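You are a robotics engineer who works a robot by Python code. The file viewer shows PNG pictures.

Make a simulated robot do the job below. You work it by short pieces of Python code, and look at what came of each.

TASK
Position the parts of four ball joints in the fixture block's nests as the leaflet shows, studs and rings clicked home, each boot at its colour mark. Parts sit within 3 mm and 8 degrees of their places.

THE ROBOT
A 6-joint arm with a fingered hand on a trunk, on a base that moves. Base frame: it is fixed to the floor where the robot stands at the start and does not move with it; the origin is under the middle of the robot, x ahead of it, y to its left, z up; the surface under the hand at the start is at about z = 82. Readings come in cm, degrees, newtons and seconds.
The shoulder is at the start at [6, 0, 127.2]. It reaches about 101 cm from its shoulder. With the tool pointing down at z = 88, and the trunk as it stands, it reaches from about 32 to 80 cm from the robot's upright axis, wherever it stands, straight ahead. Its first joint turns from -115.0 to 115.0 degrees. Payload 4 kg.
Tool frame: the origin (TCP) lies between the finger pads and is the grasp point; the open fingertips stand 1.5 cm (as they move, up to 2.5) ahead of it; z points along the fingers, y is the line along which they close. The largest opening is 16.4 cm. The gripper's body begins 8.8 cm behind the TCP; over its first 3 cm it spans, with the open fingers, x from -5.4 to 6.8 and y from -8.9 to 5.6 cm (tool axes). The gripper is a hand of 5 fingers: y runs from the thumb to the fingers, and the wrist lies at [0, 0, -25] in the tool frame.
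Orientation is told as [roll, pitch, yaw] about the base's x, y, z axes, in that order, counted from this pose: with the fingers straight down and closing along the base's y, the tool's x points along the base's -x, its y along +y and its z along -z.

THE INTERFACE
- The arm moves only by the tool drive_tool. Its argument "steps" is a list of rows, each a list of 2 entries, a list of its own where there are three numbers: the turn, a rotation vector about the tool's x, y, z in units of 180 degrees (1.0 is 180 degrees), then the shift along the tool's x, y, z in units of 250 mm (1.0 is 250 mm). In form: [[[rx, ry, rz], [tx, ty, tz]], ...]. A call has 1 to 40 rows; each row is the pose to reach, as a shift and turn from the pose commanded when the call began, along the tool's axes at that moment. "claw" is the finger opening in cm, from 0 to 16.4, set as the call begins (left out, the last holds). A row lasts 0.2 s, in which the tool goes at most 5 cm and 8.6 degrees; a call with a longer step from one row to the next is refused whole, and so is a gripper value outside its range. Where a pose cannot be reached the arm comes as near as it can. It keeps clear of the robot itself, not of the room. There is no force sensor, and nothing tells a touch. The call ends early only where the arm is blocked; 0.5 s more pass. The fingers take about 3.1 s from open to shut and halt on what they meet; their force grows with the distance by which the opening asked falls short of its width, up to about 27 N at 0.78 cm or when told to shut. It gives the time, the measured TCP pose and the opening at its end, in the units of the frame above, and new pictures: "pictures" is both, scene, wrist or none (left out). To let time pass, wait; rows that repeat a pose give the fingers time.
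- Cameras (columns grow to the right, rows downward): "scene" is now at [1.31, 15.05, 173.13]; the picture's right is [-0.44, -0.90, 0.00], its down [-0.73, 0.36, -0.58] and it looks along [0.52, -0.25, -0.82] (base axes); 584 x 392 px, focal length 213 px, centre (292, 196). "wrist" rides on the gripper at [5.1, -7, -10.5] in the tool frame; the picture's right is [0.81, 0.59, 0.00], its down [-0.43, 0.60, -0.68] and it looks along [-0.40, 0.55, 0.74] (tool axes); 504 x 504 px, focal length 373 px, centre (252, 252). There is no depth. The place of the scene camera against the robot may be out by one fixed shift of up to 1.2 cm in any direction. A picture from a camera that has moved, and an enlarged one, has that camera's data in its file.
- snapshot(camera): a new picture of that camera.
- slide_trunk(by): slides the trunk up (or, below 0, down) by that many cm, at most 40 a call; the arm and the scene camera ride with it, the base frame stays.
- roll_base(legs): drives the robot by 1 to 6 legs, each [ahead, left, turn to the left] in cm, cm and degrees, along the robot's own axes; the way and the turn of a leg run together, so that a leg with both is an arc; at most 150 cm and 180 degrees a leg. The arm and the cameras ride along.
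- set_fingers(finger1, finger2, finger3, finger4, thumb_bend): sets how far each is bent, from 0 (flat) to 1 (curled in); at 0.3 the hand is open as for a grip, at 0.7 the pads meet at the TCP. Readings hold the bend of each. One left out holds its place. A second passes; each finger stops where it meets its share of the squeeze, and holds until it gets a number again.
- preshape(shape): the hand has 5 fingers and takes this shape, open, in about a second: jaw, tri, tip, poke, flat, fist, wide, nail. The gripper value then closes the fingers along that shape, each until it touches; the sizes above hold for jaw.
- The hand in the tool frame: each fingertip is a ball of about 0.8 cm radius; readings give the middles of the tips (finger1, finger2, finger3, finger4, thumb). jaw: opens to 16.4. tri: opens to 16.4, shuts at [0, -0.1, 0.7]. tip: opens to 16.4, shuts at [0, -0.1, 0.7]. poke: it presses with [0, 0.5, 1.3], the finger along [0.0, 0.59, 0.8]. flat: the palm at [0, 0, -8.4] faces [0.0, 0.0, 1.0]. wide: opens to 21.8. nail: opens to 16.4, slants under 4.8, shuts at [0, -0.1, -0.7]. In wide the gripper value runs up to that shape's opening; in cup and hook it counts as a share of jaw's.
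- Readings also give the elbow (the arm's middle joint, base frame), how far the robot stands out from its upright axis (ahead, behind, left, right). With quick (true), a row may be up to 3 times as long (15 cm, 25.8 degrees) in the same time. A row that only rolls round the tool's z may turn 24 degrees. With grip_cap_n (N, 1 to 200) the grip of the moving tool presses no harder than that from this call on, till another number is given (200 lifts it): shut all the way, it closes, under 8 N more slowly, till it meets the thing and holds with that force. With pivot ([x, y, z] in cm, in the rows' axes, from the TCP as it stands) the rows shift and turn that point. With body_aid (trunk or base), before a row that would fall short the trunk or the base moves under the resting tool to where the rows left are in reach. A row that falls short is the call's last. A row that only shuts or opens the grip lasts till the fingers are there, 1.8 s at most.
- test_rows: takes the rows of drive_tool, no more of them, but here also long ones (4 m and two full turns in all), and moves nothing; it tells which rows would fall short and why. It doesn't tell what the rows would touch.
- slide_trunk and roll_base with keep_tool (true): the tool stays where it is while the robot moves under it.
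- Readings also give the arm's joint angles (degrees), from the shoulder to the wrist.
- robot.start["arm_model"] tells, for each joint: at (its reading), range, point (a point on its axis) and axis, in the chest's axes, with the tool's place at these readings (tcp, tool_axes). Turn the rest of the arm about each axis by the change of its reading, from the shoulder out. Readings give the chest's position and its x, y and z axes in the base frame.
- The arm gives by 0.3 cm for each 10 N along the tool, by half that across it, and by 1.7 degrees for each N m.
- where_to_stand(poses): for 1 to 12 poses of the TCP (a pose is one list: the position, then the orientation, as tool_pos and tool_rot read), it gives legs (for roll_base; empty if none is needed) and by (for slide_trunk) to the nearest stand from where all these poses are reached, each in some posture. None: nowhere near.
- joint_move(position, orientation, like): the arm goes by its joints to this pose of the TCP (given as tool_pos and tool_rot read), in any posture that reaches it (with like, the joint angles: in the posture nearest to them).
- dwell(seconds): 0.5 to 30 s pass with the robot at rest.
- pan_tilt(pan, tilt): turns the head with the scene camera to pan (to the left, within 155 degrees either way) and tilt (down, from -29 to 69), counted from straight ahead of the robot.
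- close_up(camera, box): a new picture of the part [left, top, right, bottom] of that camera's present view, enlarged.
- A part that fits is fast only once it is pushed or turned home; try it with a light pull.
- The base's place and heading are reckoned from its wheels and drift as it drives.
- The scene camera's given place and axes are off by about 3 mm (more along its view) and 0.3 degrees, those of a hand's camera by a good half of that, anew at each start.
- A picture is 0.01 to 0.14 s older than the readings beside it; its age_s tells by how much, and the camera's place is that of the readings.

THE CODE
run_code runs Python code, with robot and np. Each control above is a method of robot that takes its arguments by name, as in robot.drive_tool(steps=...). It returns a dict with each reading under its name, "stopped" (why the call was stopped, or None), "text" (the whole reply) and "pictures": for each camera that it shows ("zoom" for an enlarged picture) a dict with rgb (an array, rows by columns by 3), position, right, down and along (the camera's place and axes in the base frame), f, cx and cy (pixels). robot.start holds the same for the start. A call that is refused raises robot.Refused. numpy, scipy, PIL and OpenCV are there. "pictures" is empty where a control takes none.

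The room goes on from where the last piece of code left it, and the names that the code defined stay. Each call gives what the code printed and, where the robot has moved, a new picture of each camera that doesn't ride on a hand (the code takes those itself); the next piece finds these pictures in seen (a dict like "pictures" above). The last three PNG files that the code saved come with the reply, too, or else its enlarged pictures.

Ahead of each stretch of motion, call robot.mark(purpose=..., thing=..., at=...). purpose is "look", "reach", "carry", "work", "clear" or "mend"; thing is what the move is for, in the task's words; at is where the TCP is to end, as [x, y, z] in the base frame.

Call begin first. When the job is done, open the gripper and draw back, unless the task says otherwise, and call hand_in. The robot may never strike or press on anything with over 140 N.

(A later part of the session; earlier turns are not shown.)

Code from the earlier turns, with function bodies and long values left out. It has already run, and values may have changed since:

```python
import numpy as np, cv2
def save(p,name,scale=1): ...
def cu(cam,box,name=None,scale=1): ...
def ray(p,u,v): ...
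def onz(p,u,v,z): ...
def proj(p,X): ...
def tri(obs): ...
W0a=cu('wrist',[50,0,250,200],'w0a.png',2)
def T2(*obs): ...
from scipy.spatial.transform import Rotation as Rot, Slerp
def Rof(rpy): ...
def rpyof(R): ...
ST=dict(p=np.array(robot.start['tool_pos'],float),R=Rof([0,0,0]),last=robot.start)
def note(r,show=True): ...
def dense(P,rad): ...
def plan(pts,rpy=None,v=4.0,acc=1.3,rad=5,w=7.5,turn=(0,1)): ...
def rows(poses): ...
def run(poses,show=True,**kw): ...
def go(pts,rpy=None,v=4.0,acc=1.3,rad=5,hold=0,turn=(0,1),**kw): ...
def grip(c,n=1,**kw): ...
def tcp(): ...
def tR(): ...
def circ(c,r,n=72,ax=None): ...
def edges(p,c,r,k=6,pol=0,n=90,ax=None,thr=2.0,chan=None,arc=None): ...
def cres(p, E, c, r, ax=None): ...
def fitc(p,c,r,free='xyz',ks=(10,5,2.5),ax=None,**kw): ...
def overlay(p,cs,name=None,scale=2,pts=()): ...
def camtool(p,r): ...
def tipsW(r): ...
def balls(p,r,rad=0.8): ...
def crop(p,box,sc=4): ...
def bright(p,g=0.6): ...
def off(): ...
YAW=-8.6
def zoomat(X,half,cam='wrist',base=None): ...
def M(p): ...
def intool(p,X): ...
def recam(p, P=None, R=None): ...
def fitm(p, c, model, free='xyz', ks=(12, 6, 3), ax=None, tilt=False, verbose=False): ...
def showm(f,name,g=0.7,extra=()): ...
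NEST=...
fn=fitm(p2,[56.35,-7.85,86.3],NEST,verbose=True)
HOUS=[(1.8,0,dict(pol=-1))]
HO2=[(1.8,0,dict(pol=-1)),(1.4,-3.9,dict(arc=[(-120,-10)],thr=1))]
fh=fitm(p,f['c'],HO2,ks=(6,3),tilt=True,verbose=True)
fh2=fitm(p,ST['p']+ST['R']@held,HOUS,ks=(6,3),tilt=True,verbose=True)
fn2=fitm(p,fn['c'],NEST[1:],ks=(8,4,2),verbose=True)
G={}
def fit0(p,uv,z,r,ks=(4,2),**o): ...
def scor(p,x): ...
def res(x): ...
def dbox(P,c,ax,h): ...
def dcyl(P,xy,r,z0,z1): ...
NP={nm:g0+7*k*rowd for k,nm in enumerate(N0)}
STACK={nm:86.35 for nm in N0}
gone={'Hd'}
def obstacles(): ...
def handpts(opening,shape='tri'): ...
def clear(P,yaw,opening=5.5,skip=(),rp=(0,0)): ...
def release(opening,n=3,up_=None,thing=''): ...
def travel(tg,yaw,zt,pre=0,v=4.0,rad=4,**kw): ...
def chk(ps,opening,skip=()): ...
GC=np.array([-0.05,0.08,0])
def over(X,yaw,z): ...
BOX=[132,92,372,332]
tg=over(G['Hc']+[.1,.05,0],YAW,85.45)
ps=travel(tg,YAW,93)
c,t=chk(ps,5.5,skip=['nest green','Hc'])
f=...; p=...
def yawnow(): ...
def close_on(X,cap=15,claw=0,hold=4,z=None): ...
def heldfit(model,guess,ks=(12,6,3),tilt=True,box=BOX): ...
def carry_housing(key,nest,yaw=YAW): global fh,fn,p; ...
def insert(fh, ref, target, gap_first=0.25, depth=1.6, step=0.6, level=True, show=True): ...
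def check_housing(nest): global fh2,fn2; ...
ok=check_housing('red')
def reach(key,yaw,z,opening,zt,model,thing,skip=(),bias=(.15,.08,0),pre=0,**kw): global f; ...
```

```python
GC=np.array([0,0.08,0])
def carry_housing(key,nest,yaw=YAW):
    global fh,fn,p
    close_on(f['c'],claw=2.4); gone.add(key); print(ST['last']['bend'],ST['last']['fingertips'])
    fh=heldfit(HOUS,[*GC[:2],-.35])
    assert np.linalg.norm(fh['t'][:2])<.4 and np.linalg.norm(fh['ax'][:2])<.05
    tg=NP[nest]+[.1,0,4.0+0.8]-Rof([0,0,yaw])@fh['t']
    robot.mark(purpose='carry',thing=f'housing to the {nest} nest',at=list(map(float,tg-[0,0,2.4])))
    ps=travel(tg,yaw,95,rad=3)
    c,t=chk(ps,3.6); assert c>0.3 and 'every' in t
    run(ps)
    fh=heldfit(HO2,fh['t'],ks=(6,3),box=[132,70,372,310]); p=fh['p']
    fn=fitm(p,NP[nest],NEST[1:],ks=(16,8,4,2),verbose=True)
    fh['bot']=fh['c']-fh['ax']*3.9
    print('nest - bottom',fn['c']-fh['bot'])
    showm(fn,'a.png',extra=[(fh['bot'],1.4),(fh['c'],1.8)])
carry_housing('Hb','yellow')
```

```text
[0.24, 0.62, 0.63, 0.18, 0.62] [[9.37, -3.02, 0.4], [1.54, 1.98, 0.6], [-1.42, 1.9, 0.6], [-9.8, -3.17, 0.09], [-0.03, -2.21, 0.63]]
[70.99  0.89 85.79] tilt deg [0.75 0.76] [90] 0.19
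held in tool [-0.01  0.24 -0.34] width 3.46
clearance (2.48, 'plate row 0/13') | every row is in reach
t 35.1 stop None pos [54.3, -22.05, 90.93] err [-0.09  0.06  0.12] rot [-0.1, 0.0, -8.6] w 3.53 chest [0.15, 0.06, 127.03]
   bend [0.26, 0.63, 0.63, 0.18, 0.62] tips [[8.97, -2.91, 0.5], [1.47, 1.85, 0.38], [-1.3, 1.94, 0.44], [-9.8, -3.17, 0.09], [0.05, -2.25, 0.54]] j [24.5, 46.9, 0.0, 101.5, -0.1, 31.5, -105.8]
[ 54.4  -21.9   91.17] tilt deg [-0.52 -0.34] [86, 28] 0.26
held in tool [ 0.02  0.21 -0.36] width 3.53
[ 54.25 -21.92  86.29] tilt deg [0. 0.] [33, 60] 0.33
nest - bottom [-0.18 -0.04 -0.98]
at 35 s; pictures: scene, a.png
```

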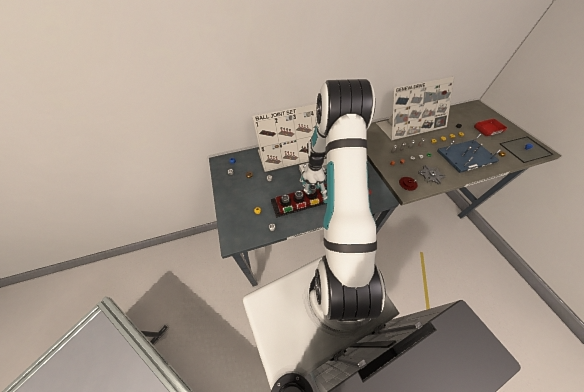

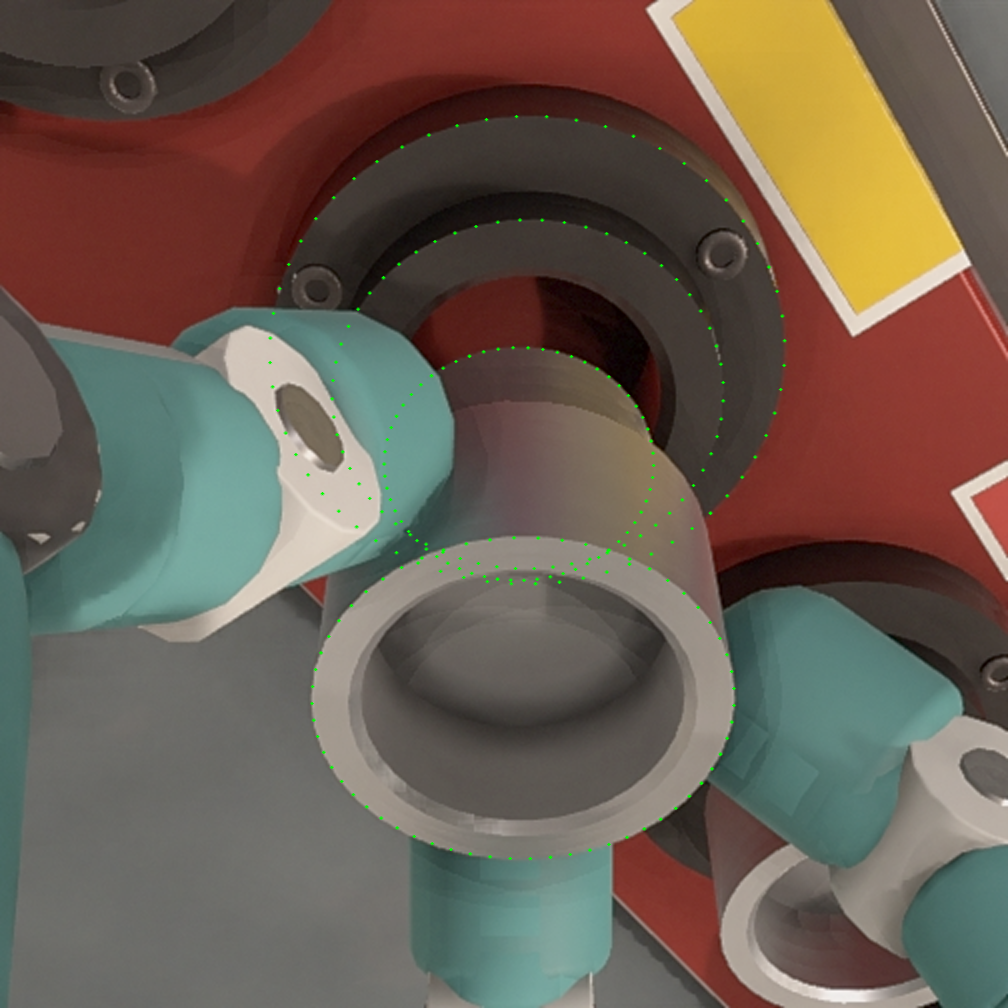

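```python
insert(fh,fh['bot'],fn['c'],gap_first=.4,depth=1.65)
ok=check_housing('yellow');print(ok)
def handpts(opening,shape='tri'):
    pts=[]
    def fin(a,path,rad):
        e=np.array([np.cos(np.radians(a)),np.sin(np.radians(a)),0])
        for (r0,z0),(r1,z1) in zip(path[:-1],path[1:]):
            for t in np.linspace(0,1,5): pts.append(np.r_[e*(r0+t*(r1-r0))+[0,0,z0+t*(z1-z0)],rad])
    rt=opening/2+.8
    for a in (-90,54,126): fin(a,[(4.6,-10),(max(5.2,rt+2.2),-4.7),(rt+1.4,-1.3),(rt,.6)],1.0)
    for a in (-18,198):
        fin(a,[(4.6,-10),(11.9,-1.1),(10.6,-.1),(9.2,.5),(8,-5)],1.0)
    pts.append([0,0,-12,6]);pts.append([5.1,-7,-11.5,2.2]);pts.append([0,0,-20,6])
    return np.array(pts)
print([(y,clear([*G['Ha'][:2],85.6],y,5.2,skip=['Ha'])[0]) for y in range(-80,-121,-4)])
print([(y,clear([*NP['blue'][:2],88.3],y,5.2,skip=['nest blue'])[0]) for y in range(0,-181,-15)])
for k in ('Sa','Sb','Sd','Sc'):
    print(k,[(y,clear([*G[k][:2],83.9],y,4.2,skip=[k,'Ha'])[0]) for y in range(20,-201,-10)])
```

```text
t 36.4 stop None pos [54.22, -22.07, 88.43] err [0.02 0.08 0.25] rot [0.0, 0.0, -8.6] w 3.58 chest [0.16, 0.1, 127.04]
   bend [0.26, 0.63, 0.63, 0.18, 0.62] tips [[8.97, -2.91, 0.5], [1.34, 1.94, 0.47], [-1.39, 1.96, 0.5], [-9.8, -3.17, 0.09], [0.05, -2.25, 0.54]] j [24.8, 50.1, 0.0, 100.6, 0.1, 29.2, -106.2]
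[ 54.24 -21.93  88.62] tilt deg [-0.15 -0.07] [81] 0.21
held in tool [-0.01  0.22 -0.44] width 3.58
[ 54.3  -21.89  86.21] tilt deg [0. 0.] [23, 44] 0.34
top above nest [-0.05 -0.04  2.41]
True
[(-80, (-0.1, 'block')), (-84, (0.3, 'Sa')), (-88, (0.3, 'Sa')), (-92, (0.3, 'Sa')), (-96, (0.5, 'Sa')), (-100, (0.7, 'Sa')), (-104, (1.1, 'Sa')), (-108, (1.0, 'block')), (-112, (0.4, 'block')), (-116, (0.0, 'block')), (-120, (-0.3, 'block'))]
[(0, (0.9, 'nest yellow')), (-15, (1.0, 'nest yellow')), (-30, (0.2, 'nest yellow')), (-45, (-0.2, 'nest yellow')), (-60, (0.2, 'nest yellow')), (-75, (1.1, 'nest yellow')), (-90, (1.0, 'nest yellow')), (-105, (-0.2, 'nest yellow')), (-120, (-0.6, 'nest yellow')), (-135, (0.4, 'nest yellow')), (-150, (1.4, 'nest yellow')), (-165, (0.6, 'nest yellow')), (-180, (-0.1, 'nest yellow'))]
Sa [(20, (-2.5, 'rack')), (10, (-2.5, 'rack')), (0, (-2.5, 'rack')), (-10, (-2.5, 'rack')), (-20, (-2.5, 'rack')), (-30, (-3.1, 'nest blue')), (-40, (-2.4, 'block')), (-50, (-2.4, 'block')), (-60, (-2.4, 'block')), (-70, (-2.1, 'block')), (-80, (-1.5, 'block')), (-90, (-0.3, 'block')), (-100, (0.7, 'block')), (-110, (0.2, 'Bgreen')), (-120, (0.7, 'plate')), (-130, (-0.3, 'plate')), (-140, (-0.5, 'plate')), (-150, (-0.9, 'block')), (-160, (-2.4, 'block')), (-170, (-2.7, 'nest blue')), (-180, (-3.1, 'nest blue')), (-190, (-2.5, 'rack')), (-200, (-2.5, 'rack'))]
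Sb [(20, (-1.0, 'leaflet')), (10, (-1.1, 'leaflet')), (0, (-1.2, 'leaflet')), (-10, (-1.3, 'leaflet')), (-20, (-1.2, 'leaflet')), (-30, (-1.4, 'leaflet')), (-40, (-1.0, 'leaflet')), (-50, (0.3, 'leaflet')), (-60, (1.7, 'leaflet')), (-70, (1.9, 'leaflet')), (-80, (2.1, 'leaflet')), (-90, (2.3, 'leaflet')), (-100, (2.5, 'leaflet')), (-110, (2.2, 'leaflet')), (-120, (2.0, 'leaflet')), (-130, (1.5, 'Ra')), (-140, (0.3, 'Ra')), (-150, (0.0, 'Ra')), (-160, (0.5, 'Ra')), (-170, (1.3, 'block')), (-180, (1.3, 'leaflet')), (-190, (-0.2, 'leaflet')), (-200, (-1.1, 'leaflet'))]
Sd [(20, (0.1, 'Byellow')), (10, (1.9, 'Byellow')), (0, (0.6, 'plate')), (-10, (-0.5, 'plate')), (-20, (-1.1, 'block')), (-30, (-1.9, 'block')), (-40, (-2.0, 'block')), (-50, (-1.3, 'block')), (-60, (0.2, 'block')), (-70, (1.9, 'plate')), (-80, (1.6, 'plate')), (-90, (1.4, 'plate')), (-100, (1.3, 'plate')), (-110, (1.6, 'plate')), (-120, (2.0, 'plate')), (-130, (2.5, 'plate')), (-140, (2.1, 'plate')), (-150, (1.7, 'plate')), (-160, (1.4, 'plate')), (-170, (0.5, 'Byellow')), (-180, (-0.6, 'Byellow')), (-190, (-0.6, 'Byellow')), (-200, (0.8, 'Byellow'))]
Sc [(20, (0.6, 'Ra')), (10, (-0.5, 'Bblue')), (0, (-1.4, 'Bblue')), (-10, (-1.4, 'Bblue')), (-20, (-0.1, 'Bblue')), (-30, (1.4, 'Bblue')), (-40, (3.0, 'Bblue')), (-50, (3.3, 'Bblue')), (-60, (2.9, 'Bblue')), (-70, (2.6, 'Bblue')), (-80, (2.0, 'Ra')), (-90, (0.5, 'Ra')), (-100, (-0.3, 'Ra')), (-110, (-0.3, 'Ra')), (-120, (0.1, 'Ra')), (-130, (1.5, 'Ra')), (-140, (2.7, 'Bblue')), (-150, (2.6, 'Bblue')), (-160, (2.8, 'Bblue')), (-170, (3.1, 'Bblue')), (-180, (3.6, 'Bblue')), (-190, (2.0, 'Bblue')), (-200, (0.5, 'Bblue'))]
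at 36 s; pictures: scene, a.png
```

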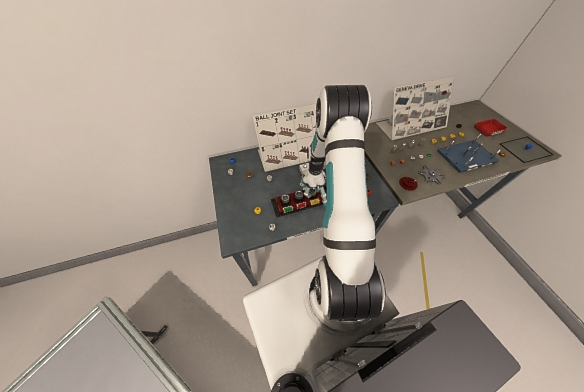

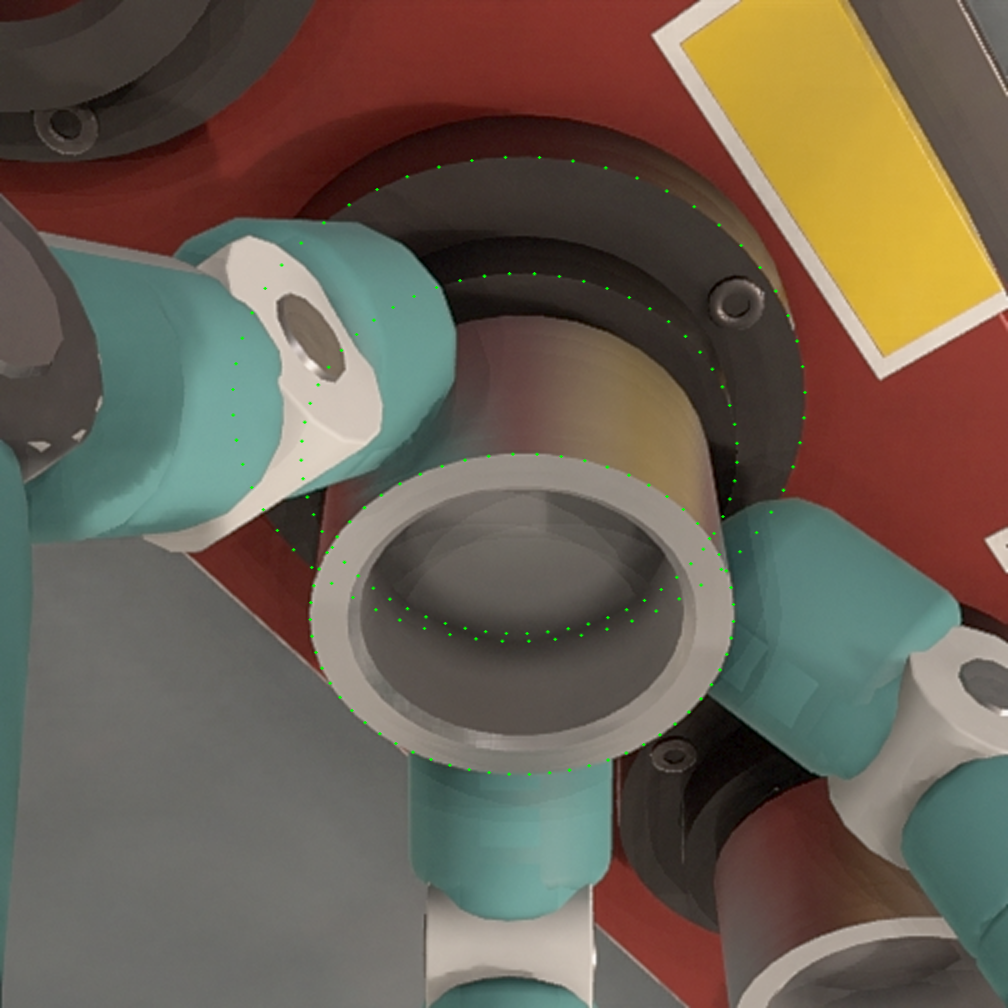

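```python
GC=np.array([0,0.12,0])
release(5.2,thing='third housing')
reach('Ha',-105,85.55,5.2,94,HOUS,'fourth housing',skip=['nest yellow'],bias=(.1,0,0))
Wx=recam(robot.snapshot(camera='wrist')['pictures']['wrist']);save(Wx,'a.png',2)
cu('scene',[285,150,375,210],'c.png',2);
```

```text
clearance (0.58, 'nest blue row 0/23') | every row is in reach
t 43.0 stop None pos [65.26, -23.6, 85.69] err [-0.14  0.17  0.14] rot [0.0, -0.2, -104.7] w 5.16 chest [0.19, 0.06, 127.03]
   bend [0.0, 0.57, 0.57, 0.0, 0.57] tips [[11.3, -3.72, -1.02], [2.08, 2.69, 0.72], [-1.98, 2.75, 0.72], [-11.24, -3.73, -1.12], [0.08, -3.4, 0.66]] j [21.8, 65.3, 0.0, 72.8, -0.2, 41.8, -6.9]
[ 65.53 -24.11  85.68] tilt deg [0. 0.] [89] 0.18
in tool [-0.3   0.21 -0.13]
at 43 s; pictures: scene, b.png, a.png, c.png
```

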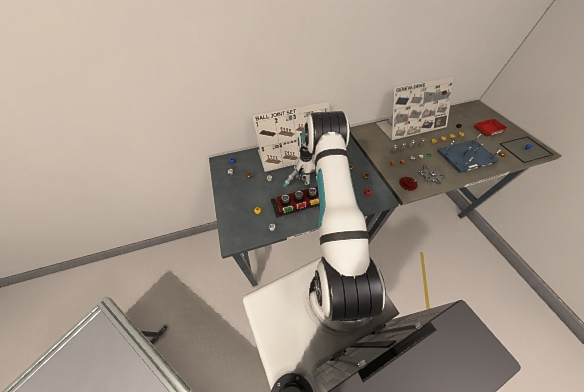

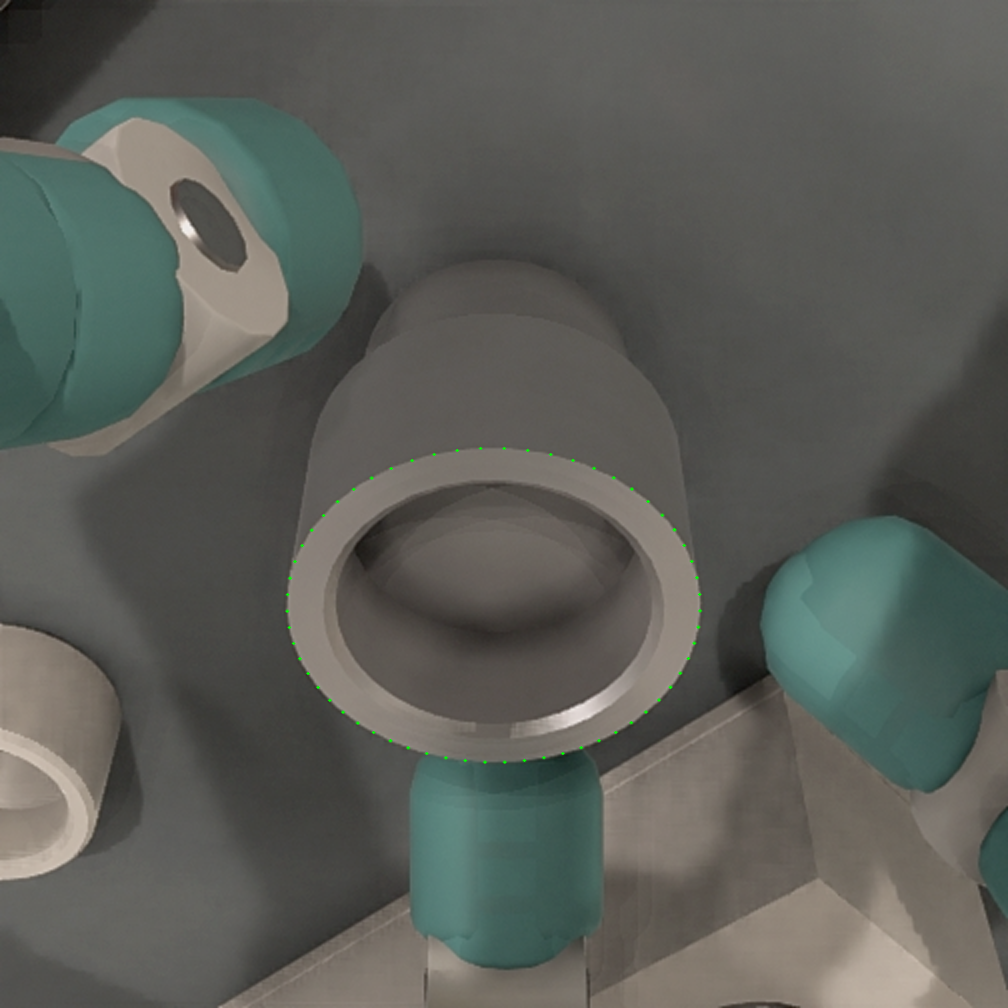

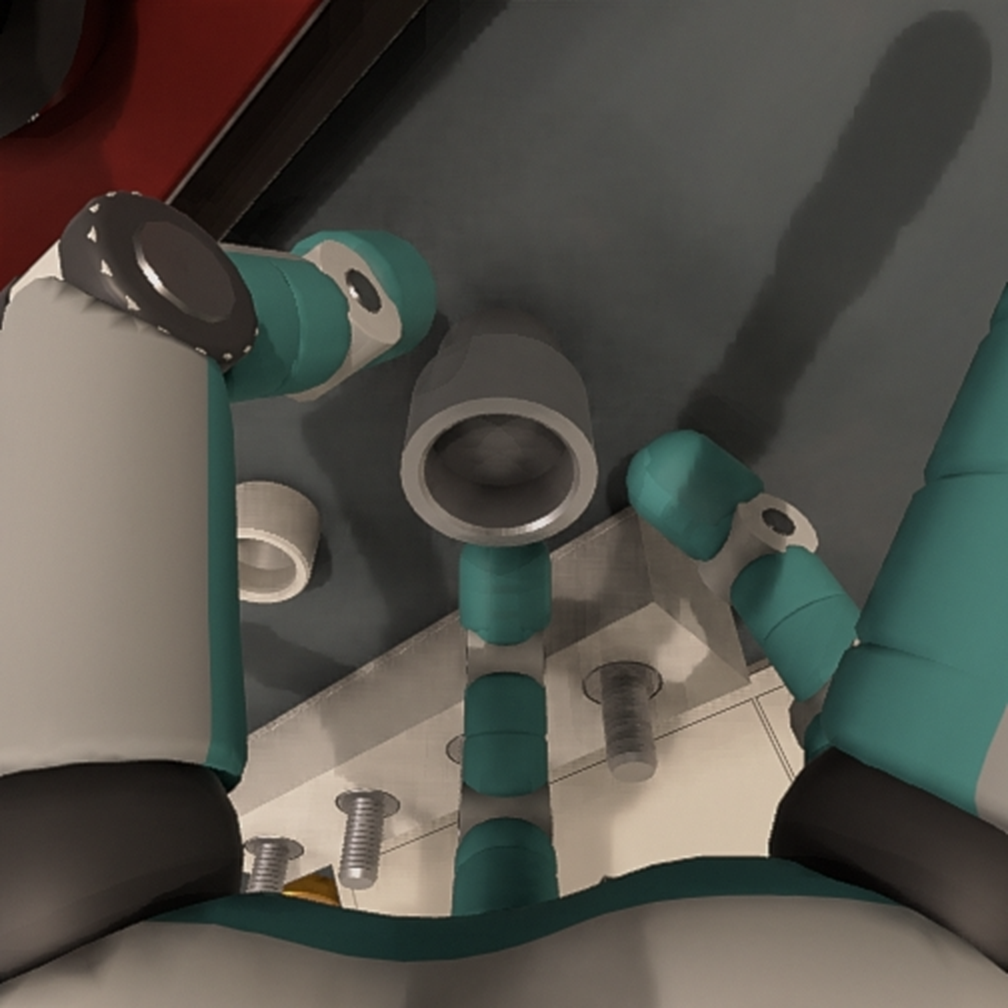

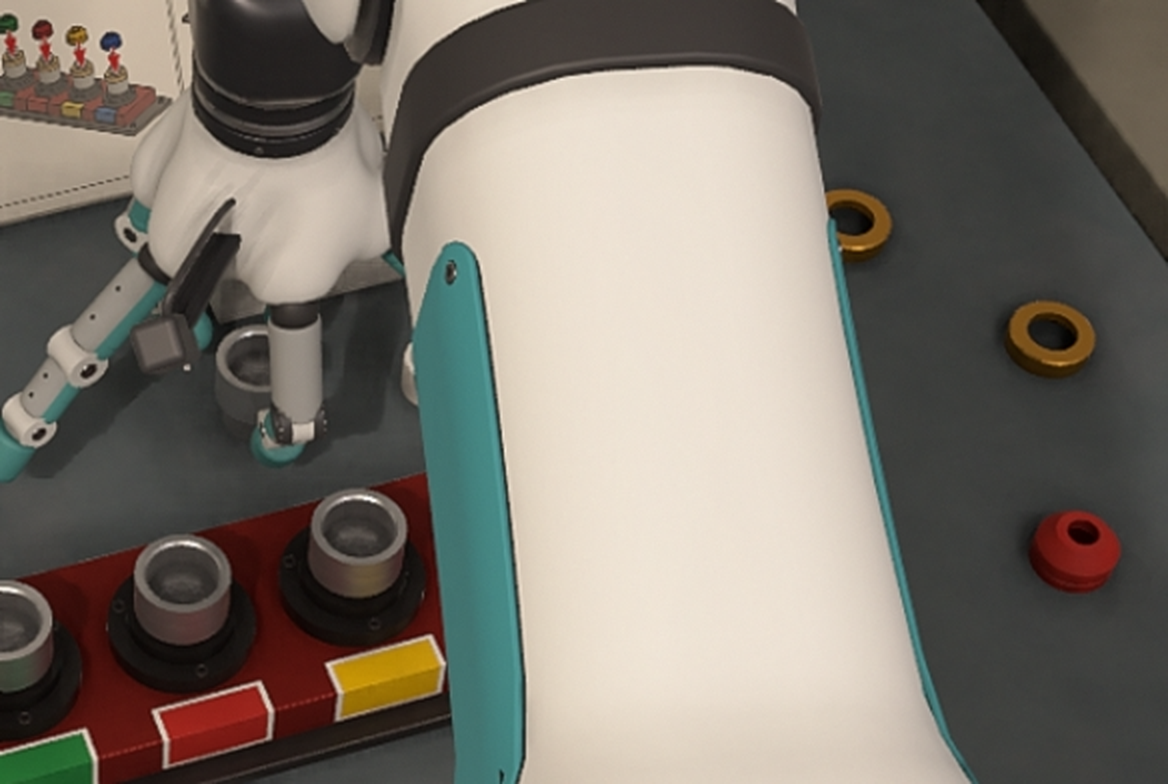

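```python
STUDPIC=recam(cu('wrist',[262,305,362,405],'b.png',2))
STUDPIC2=recam(cu('wrist',[105,370,205,470],'c.png',2))
def carry_housing(key,nest,yaw=YAW):
    global fh,fn,p
    close_on(f['c'],claw=2.4,z=85.45); gone.add(key); print(ST['last']['bend'],ST['last']['fingertips'])
    fh=heldfit(HOUS,[*GC[:2],-.3])
    assert np.linalg.norm(fh['t'][:2])<.4 and np.linalg.norm(fh['ax'][:2])<.05
    tg=NP[nest]+[0,-.15,4.0+0.8]-Rof([0,0,yaw])@fh['t']
    robot.mark(purpose='carry',thing=f'housing to the {nest} nest',at=list(map(float,tg-[0,0,2.4])))
    ps=travel(tg,yaw,94,rad=2.5)
    c,t=chk(ps,3.6); assert c>0.3 and 'every' in t
    run(ps)
    fh=heldfit(HO2,fh['t'],ks=(6,3),box=[132,70,372,310]); p=fh['p']
    fn=fitm(p,NP[nest]+[0,-.15,-.1],NEST[1:],ks=(16,8,4,2),verbose=True)
    fh['bot']=fh['c']-fh['ax']*3.9
    print('nest - bottom',fn['c']-fh['bot'])
    showm(fn,'a.png',extra=[(fh['bot'],1.4),(fh['c'],1.8)])
carry_housing('Ha','blue',-83)
```

```text
[0.17, 0.63, 0.63, 0.17, 0.62] [[9.99, -3.3, -0.17], [1.42, 1.88, 0.46], [-1.23, 1.94, 0.5], [-10.01, -3.21, -0.01], [-0.01, -2.31, 0.47]]
[ 65.54 -24.08  85.76] tilt deg [-0.08 -0.26] [90] 0.18
held in tool [ 0.03  0.12 -0.31] width 3.56
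clearance (1.79, 'Sa row 0/9') | every row is in reach
t 46.7 stop None pos [53.23, -29.15, 90.91] err [ 0.04 -0.16  0.07] rot [-0.2, 0.0, -83.1] w 3.5 chest [0.2, -0.01, 127.26]
   bend [0.27, 0.63, 0.63, 0.27, 0.62] tips [[8.88, -2.97, 0.47], [1.42, 1.8, 0.58], [-1.23, 1.94, 0.5], [-8.92, -2.96, 0.56], [-0.02, -2.23, 0.5]] j [31.6, 49.2, 0.0, 96.6, -0.3, 34.2, -38.4]
[ 53.35 -28.95  91.13] tilt deg [-0.09  0.41] [82, 27] 0.22
held in tool [ 0.02  0.16 -0.29] width 3.5
[ 53.25 -28.92  86.35] tilt deg [0. 0.] [34, 57] 0.31
nest - bottom [-0.1   0.06 -0.88]
at 47 s; pictures: scene, b.png, c.png, a.png
```

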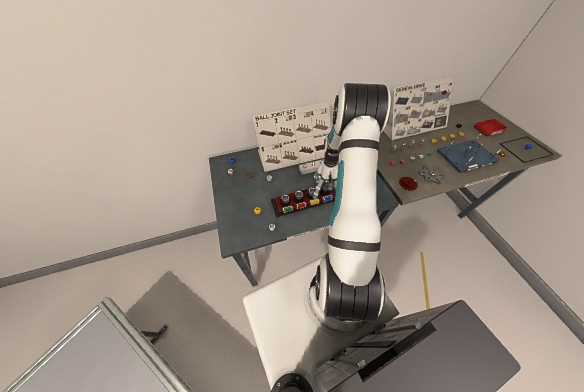

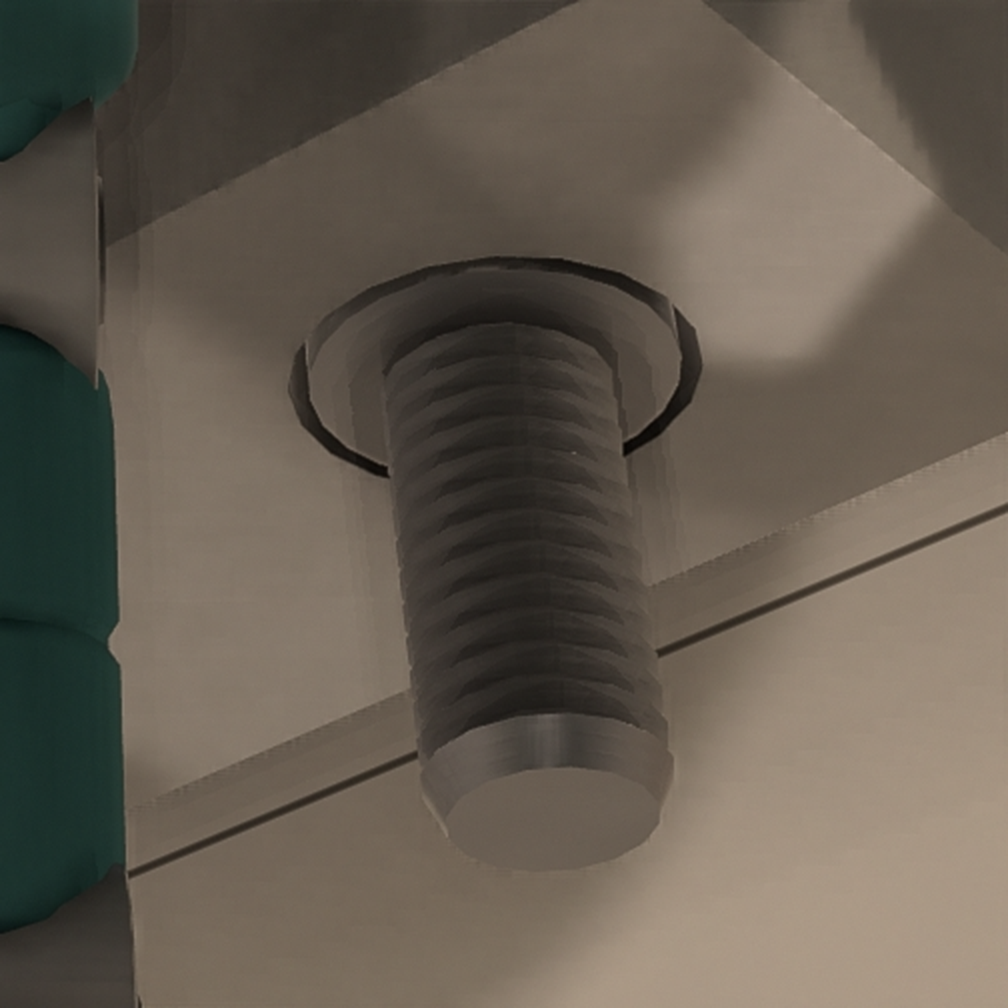

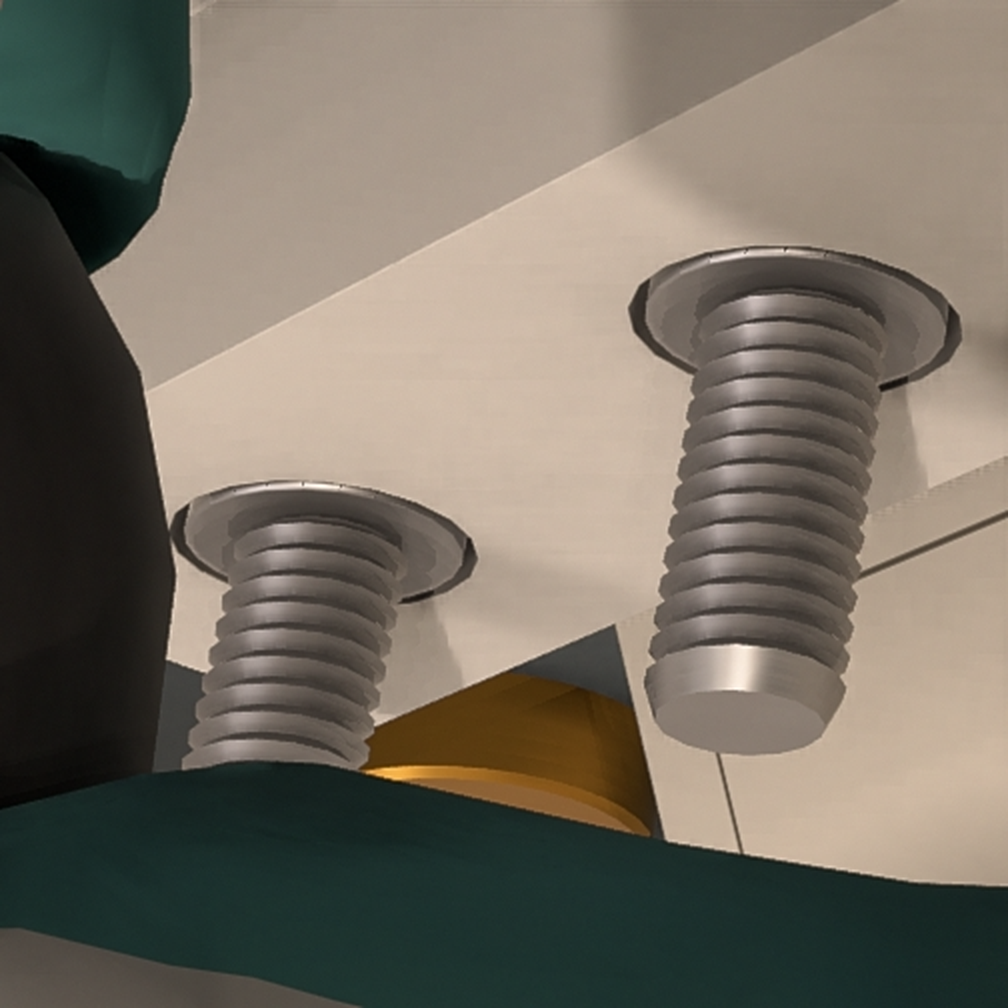

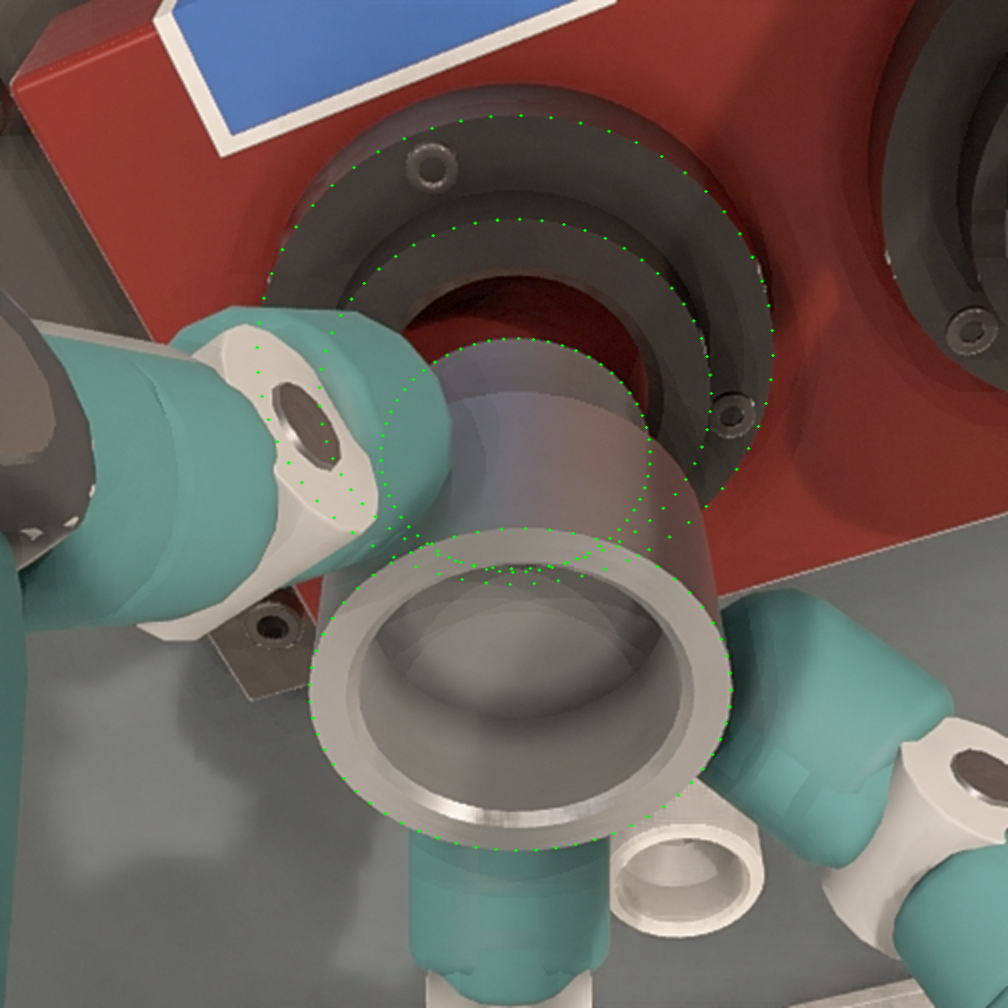

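```python
insert(fh,fh['bot'],fn['c'],gap_first=.4,depth=1.62)
ok=check_housing('blue');print(ok)
Wx=recam(robot.snapshot(camera='wrist')['pictures']['wrist'])
ps_=recam(zoomat(G['Sa'],45,base=Wx))
fs=fitc(ps_,G['Sa']+[0,-.15,-.05],1.33,'xyr',ks=(25,12,6,3),pol=-1);print(fs['c'],fs['r'],fs['n'])
overlay(ps_,[(fs['c'],fs['r']),(fs['c']-[0,0,1.9],1.35)],'b.png');
print(tri([(ps_,*proj(ps_,fs['c'])[0]),(W0a,*proj(W0a,G['Sa'])[0])]))
```

```text
t 48.0 stop None pos [53.04, -28.95, 88.44] err [-0.05 -0.01  0.1 ] rot [-0.1, -0.1, -83.2] w 3.48 chest [0.32, -0.19, 127.22]
   bend [0.27, 0.63, 0.63, 0.27, 0.62] tips [[8.88, -2.97, 0.47], [1.42, 1.8, 0.58], [-1.23, 1.94, 0.5], [-8.92, -2.96, 0.56], [-0.02, -2.23, 0.5]] j [31.6, 52.0, 0.0, 95.8, -0.3, 32.0, -38.2]
[ 53.22 -28.89  88.68] tilt deg [0.05 0.51] [90] 0.17
held in tool [ 0.03  0.13 -0.34] width 3.48
[ 53.27 -28.95  86.26] tilt deg [0. 0.] [17, 45] 0.38
top above nest [-0.05  0.06  2.42]
True
[ 63.37 -31.38  83.8 ] 1.3266065657904365 63
(array([ 63.71, -31.43,  83.57]), [0.07, 0.07])
at 48 s; pictures: scene, a.png, b.png
```

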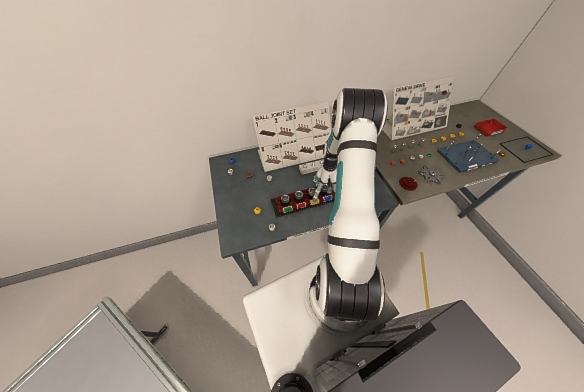

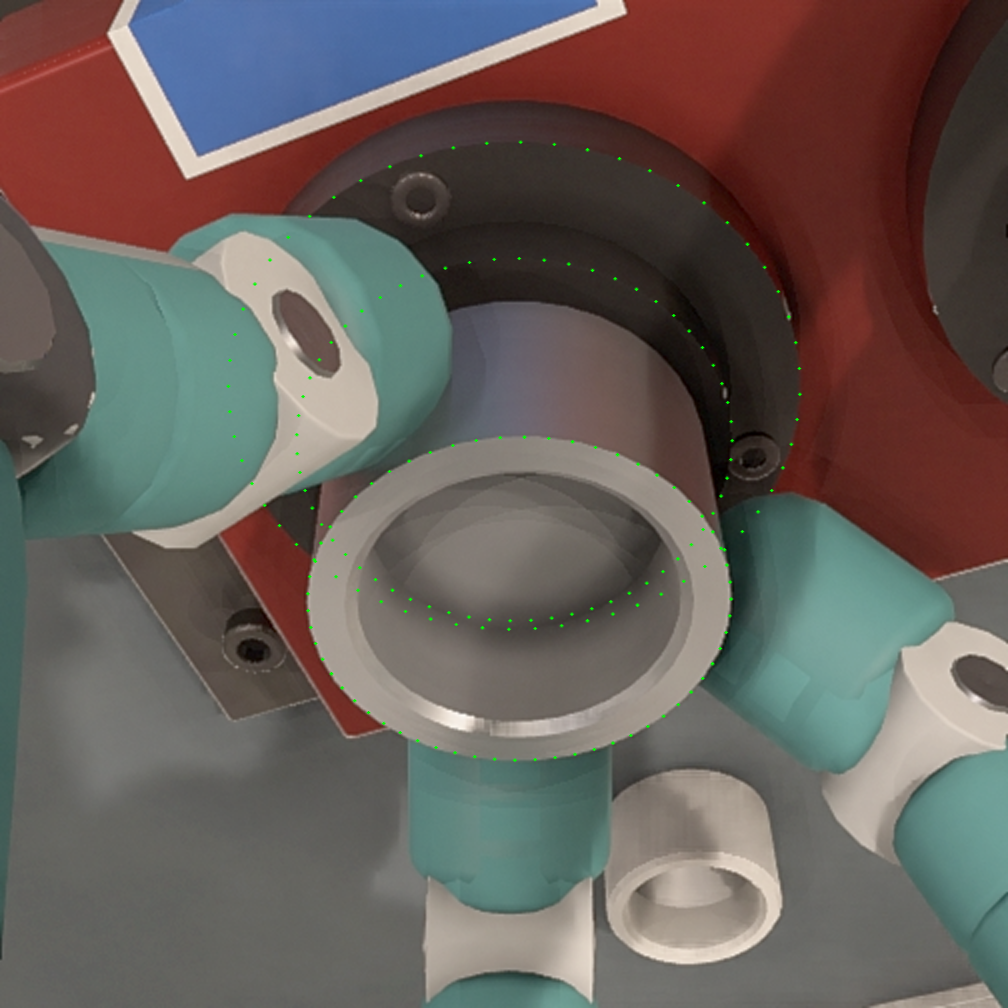

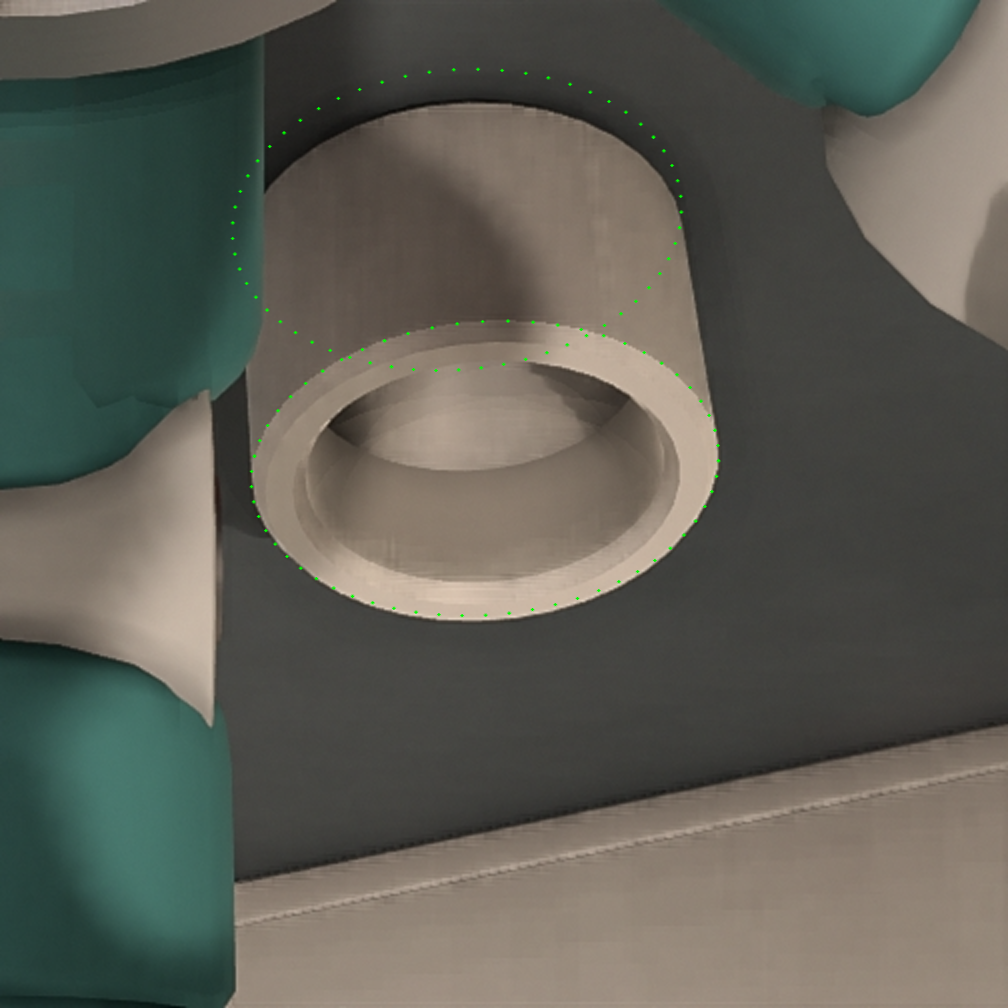

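```python
for k in ('Sa','Sb','Sc','Sd'): G[k][2]=83.65
G['Sa'][:2]=[63.65,-31.45]
print([(y,clear([*G['Sa'][:2],83.7],y,4.2,skip=['Sa'])) for y in range(-96,-131,-3)])
for nm in NP: print(nm,[(y,clear([*NP[nm][:2],90.2],y,4.0,skip=['nest '+nm])[0][0]) for y in range(0,-181,-15)])
```

```text
[(-96, [(0.7, 'block'), (0.8, 'plate')]), (-99, [(0.7, 'block'), (0.9, 'Bgreen')]), (-102, [(0.5, 'Bgreen'), (0.7, 'block')]), (-105, [(0.2, 'Bgreen'), (0.8, 'block')]), (-108, [(0.1, 'Bgreen'), (0.8, 'block')]), (-111, [(0.0, 'Bgreen'), (0.8, 'block')]), (-114, [(0.1, 'Bgreen'), (0.9, 'block')]), (-117, [(0.3, 'Bgreen'), (1.0, 'block')]), (-120, [(0.6, 'Bgreen'), (0.7, 'plate')]), (-123, [(0.4, 'plate'), (1.1, 'Bgreen')]), (-126, [(0.1, 'plate'), (1.2, 'block')]), (-129, [(-0.2, 'plate'), (1.1, 'rack')])]
green [(0, 1.5), (-15, 1.4), (-30, 1.7), (-45, 2.3), (-60, 1.0), (-75, 0.0), (-90, 0.2), (-105, 1.4), (-120, 2.1), (-135, 1.6), (-150, 1.4), (-165, 1.5), (-180, 1.9)]
red [(0, 1.5), (-15, 1.4), (-30, 1.6), (-45, 1.4), (-60, 1.0), (-75, 0.0), (-90, 0.2), (-105, 0.3), (-120, 0.0), (-135, 0.8), (-150, 1.4), (-165, 1.5), (-180, 1.5)]
yellow [(0, 1.5), (-15, 1.4), (-30, 1.6), (-45, 1.4), (-60, 1.0), (-75, 0.0), (-90, 0.2), (-105, 0.3), (-120, 0.0), (-135, 0.8), (-150, 1.4), (-165, 1.5), (-180, 1.5)]
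blue [(0, 1.9), (-15, 2.0), (-30, 1.6), (-45, 1.4), (-60, 1.6), (-75, 2.1), (-90, 1.6), (-105, 0.3), (-120, 0.0), (-135, 0.8), (-150, 2.4), (-165, 1.8), (-180, 1.5)]
at 48 s; pictures: none, as the robot has not moved
```

```python
release(4.6,thing='fourth housing')
tg=over(G['Sa'],-97,88.5)
robot.mark(purpose='reach',thing='first seat',at=[float(tg[0]),float(tg[1]),83.7])
ps=travel(tg,-97,93.5,rad=2.5)
c,t=chk(ps,4.6,skip=['nest blue']); assert c>.3 and 'every' in t
run(ps)
Wx=recam(robot.snapshot(camera='wrist')['pictures']['wrist'])
pA=recam(zoomat(G['Sa'],50,base=Wx))
fs=fitc(pA,G['Sa'],1.33,'xyr',ks=(30,15,6,3),pol=-1);print(fs['c'],fs['r'],fs['n'])
overlay(pA,[(fs['c'],fs['r']),(fs['c']-[0,0,1.7],1.34)],'b.png');save(Wx,'a.png',2)
```

```text
clearance (2.05, 'nest yellow row 0/8') | every row is in reach
t 51.6 stop None pos [63.41, -31.4, 88.67] err [-0.12  0.04  0.17] rot [-0.3, 0.1, -96.8] w 4.59 chest [0.34, -0.17, 127.22]
   bend [0.0, 0.59, 0.59, 0.0, 0.59] tips [[11.34, -3.7, -1.14], [1.96, 2.46, 0.59], [-1.74, 2.46, 0.57], [-11.27, -3.69, -1.06], [0.0, -3.17, 0.65]] j [28.7, 64.5, 0.0, 69.2, 0.0, 46.3, -22.0]
[ 63.65 -31.56  83.65] 1.3443260791089455 83
at 52 s; pictures: scene, b.png, a.png
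```

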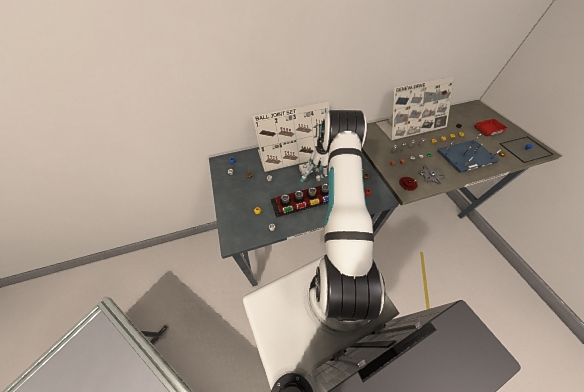

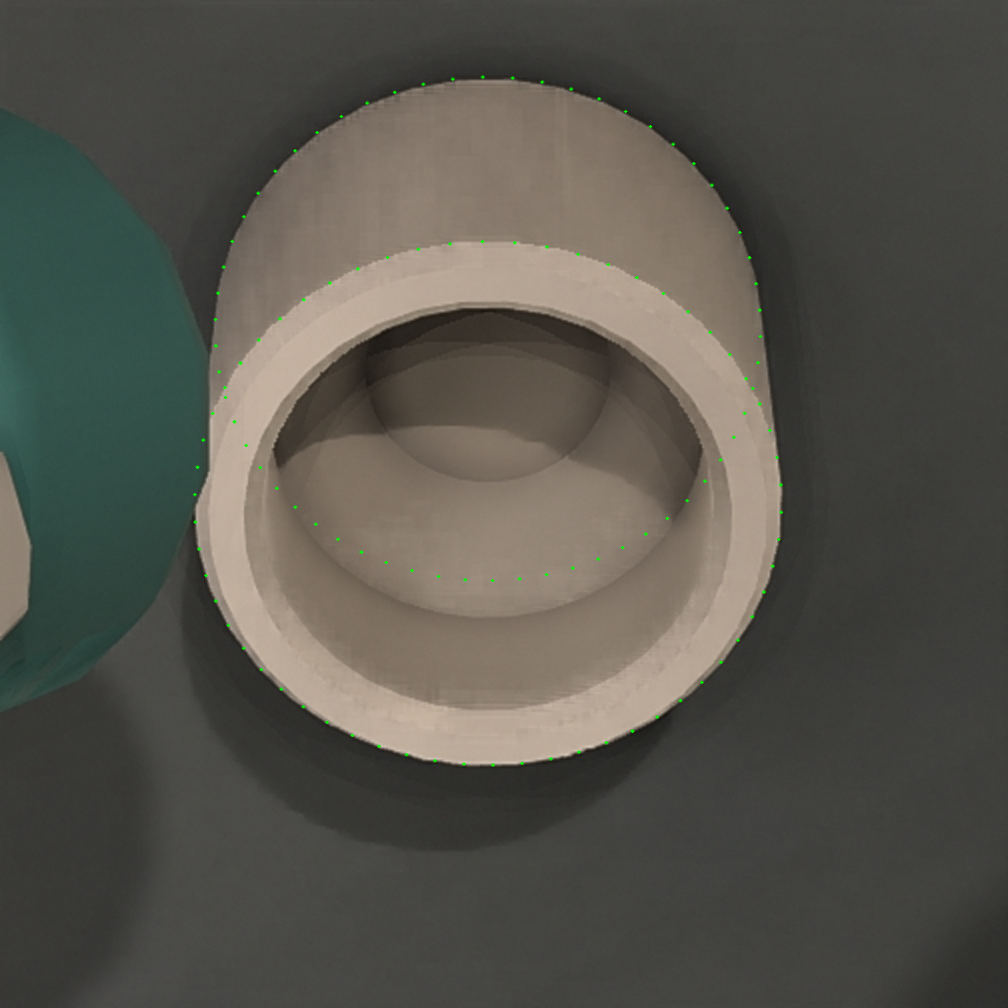

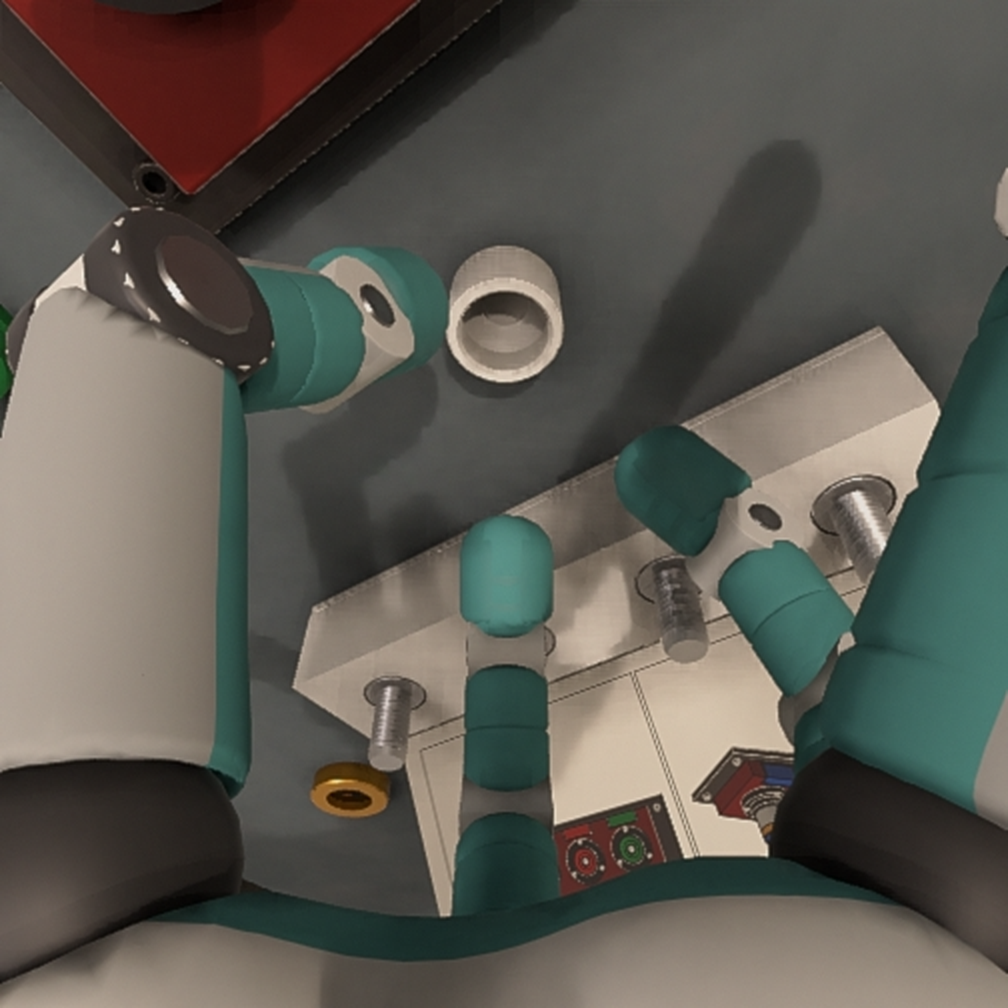

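```python
RINGPIC=recam(cu('wrist',[135,355,215,435],'b.png',2))
STUDPIC3=recam(cu('wrist',[155,320,235,400]))
SEAT=[(1.345,0,dict(pol=-1))]
r=go([over(fs['c'],-97,83.8)],v=2,acc=.8,claw=4.2)
pB=recam(cu('wrist',[172,132,332,292]))
f=fitm(pB,fs['c'],SEAT,ks=(20,10,5,3),verbose=True);print(intool(pB,f['c']))
showm(f,'a.png',g=1,extra=[(f['c']-[0,0,1.67],1.345)]+balls(pB,dict(tool_pos=ST['p'],tool_rot=rpyof(ST['R']),fingertips=ST['last']['fingertips'])));
print(tri([(pA,*proj(pA,fs['c'])[0]),(pB,*proj(pB,f['c'])[0])]))
```

```text
t 52.9 stop None pos [63.44, -31.48, 83.93] err [-0.09  0.07  0.13] rot [-0.3, 0.1, -96.8] w 4.03 chest [0.35, -0.17, 127.22]
   bend [0.03, 0.6, 0.6, 0.0, 0.6] tips [[11.06, -3.61, -0.88], [1.65, 2.27, 0.63], [-1.73, 2.35, 0.74], [-11.2, -3.72, -1.08], [-0.01, -2.87, 0.72]] j [28.8, 70.3, 0.0, 65.7, 0.0, 44.0, -22.2]
[ 63.7  -31.55  83.66] tilt deg [0. 0.] [77] 0.42
[0.01 0.17 0.14]
(array([ 63.59, -31.48,  83.81]), [0.02, 0.02])
at 53 s; pictures: scene, b.png, a.png
```

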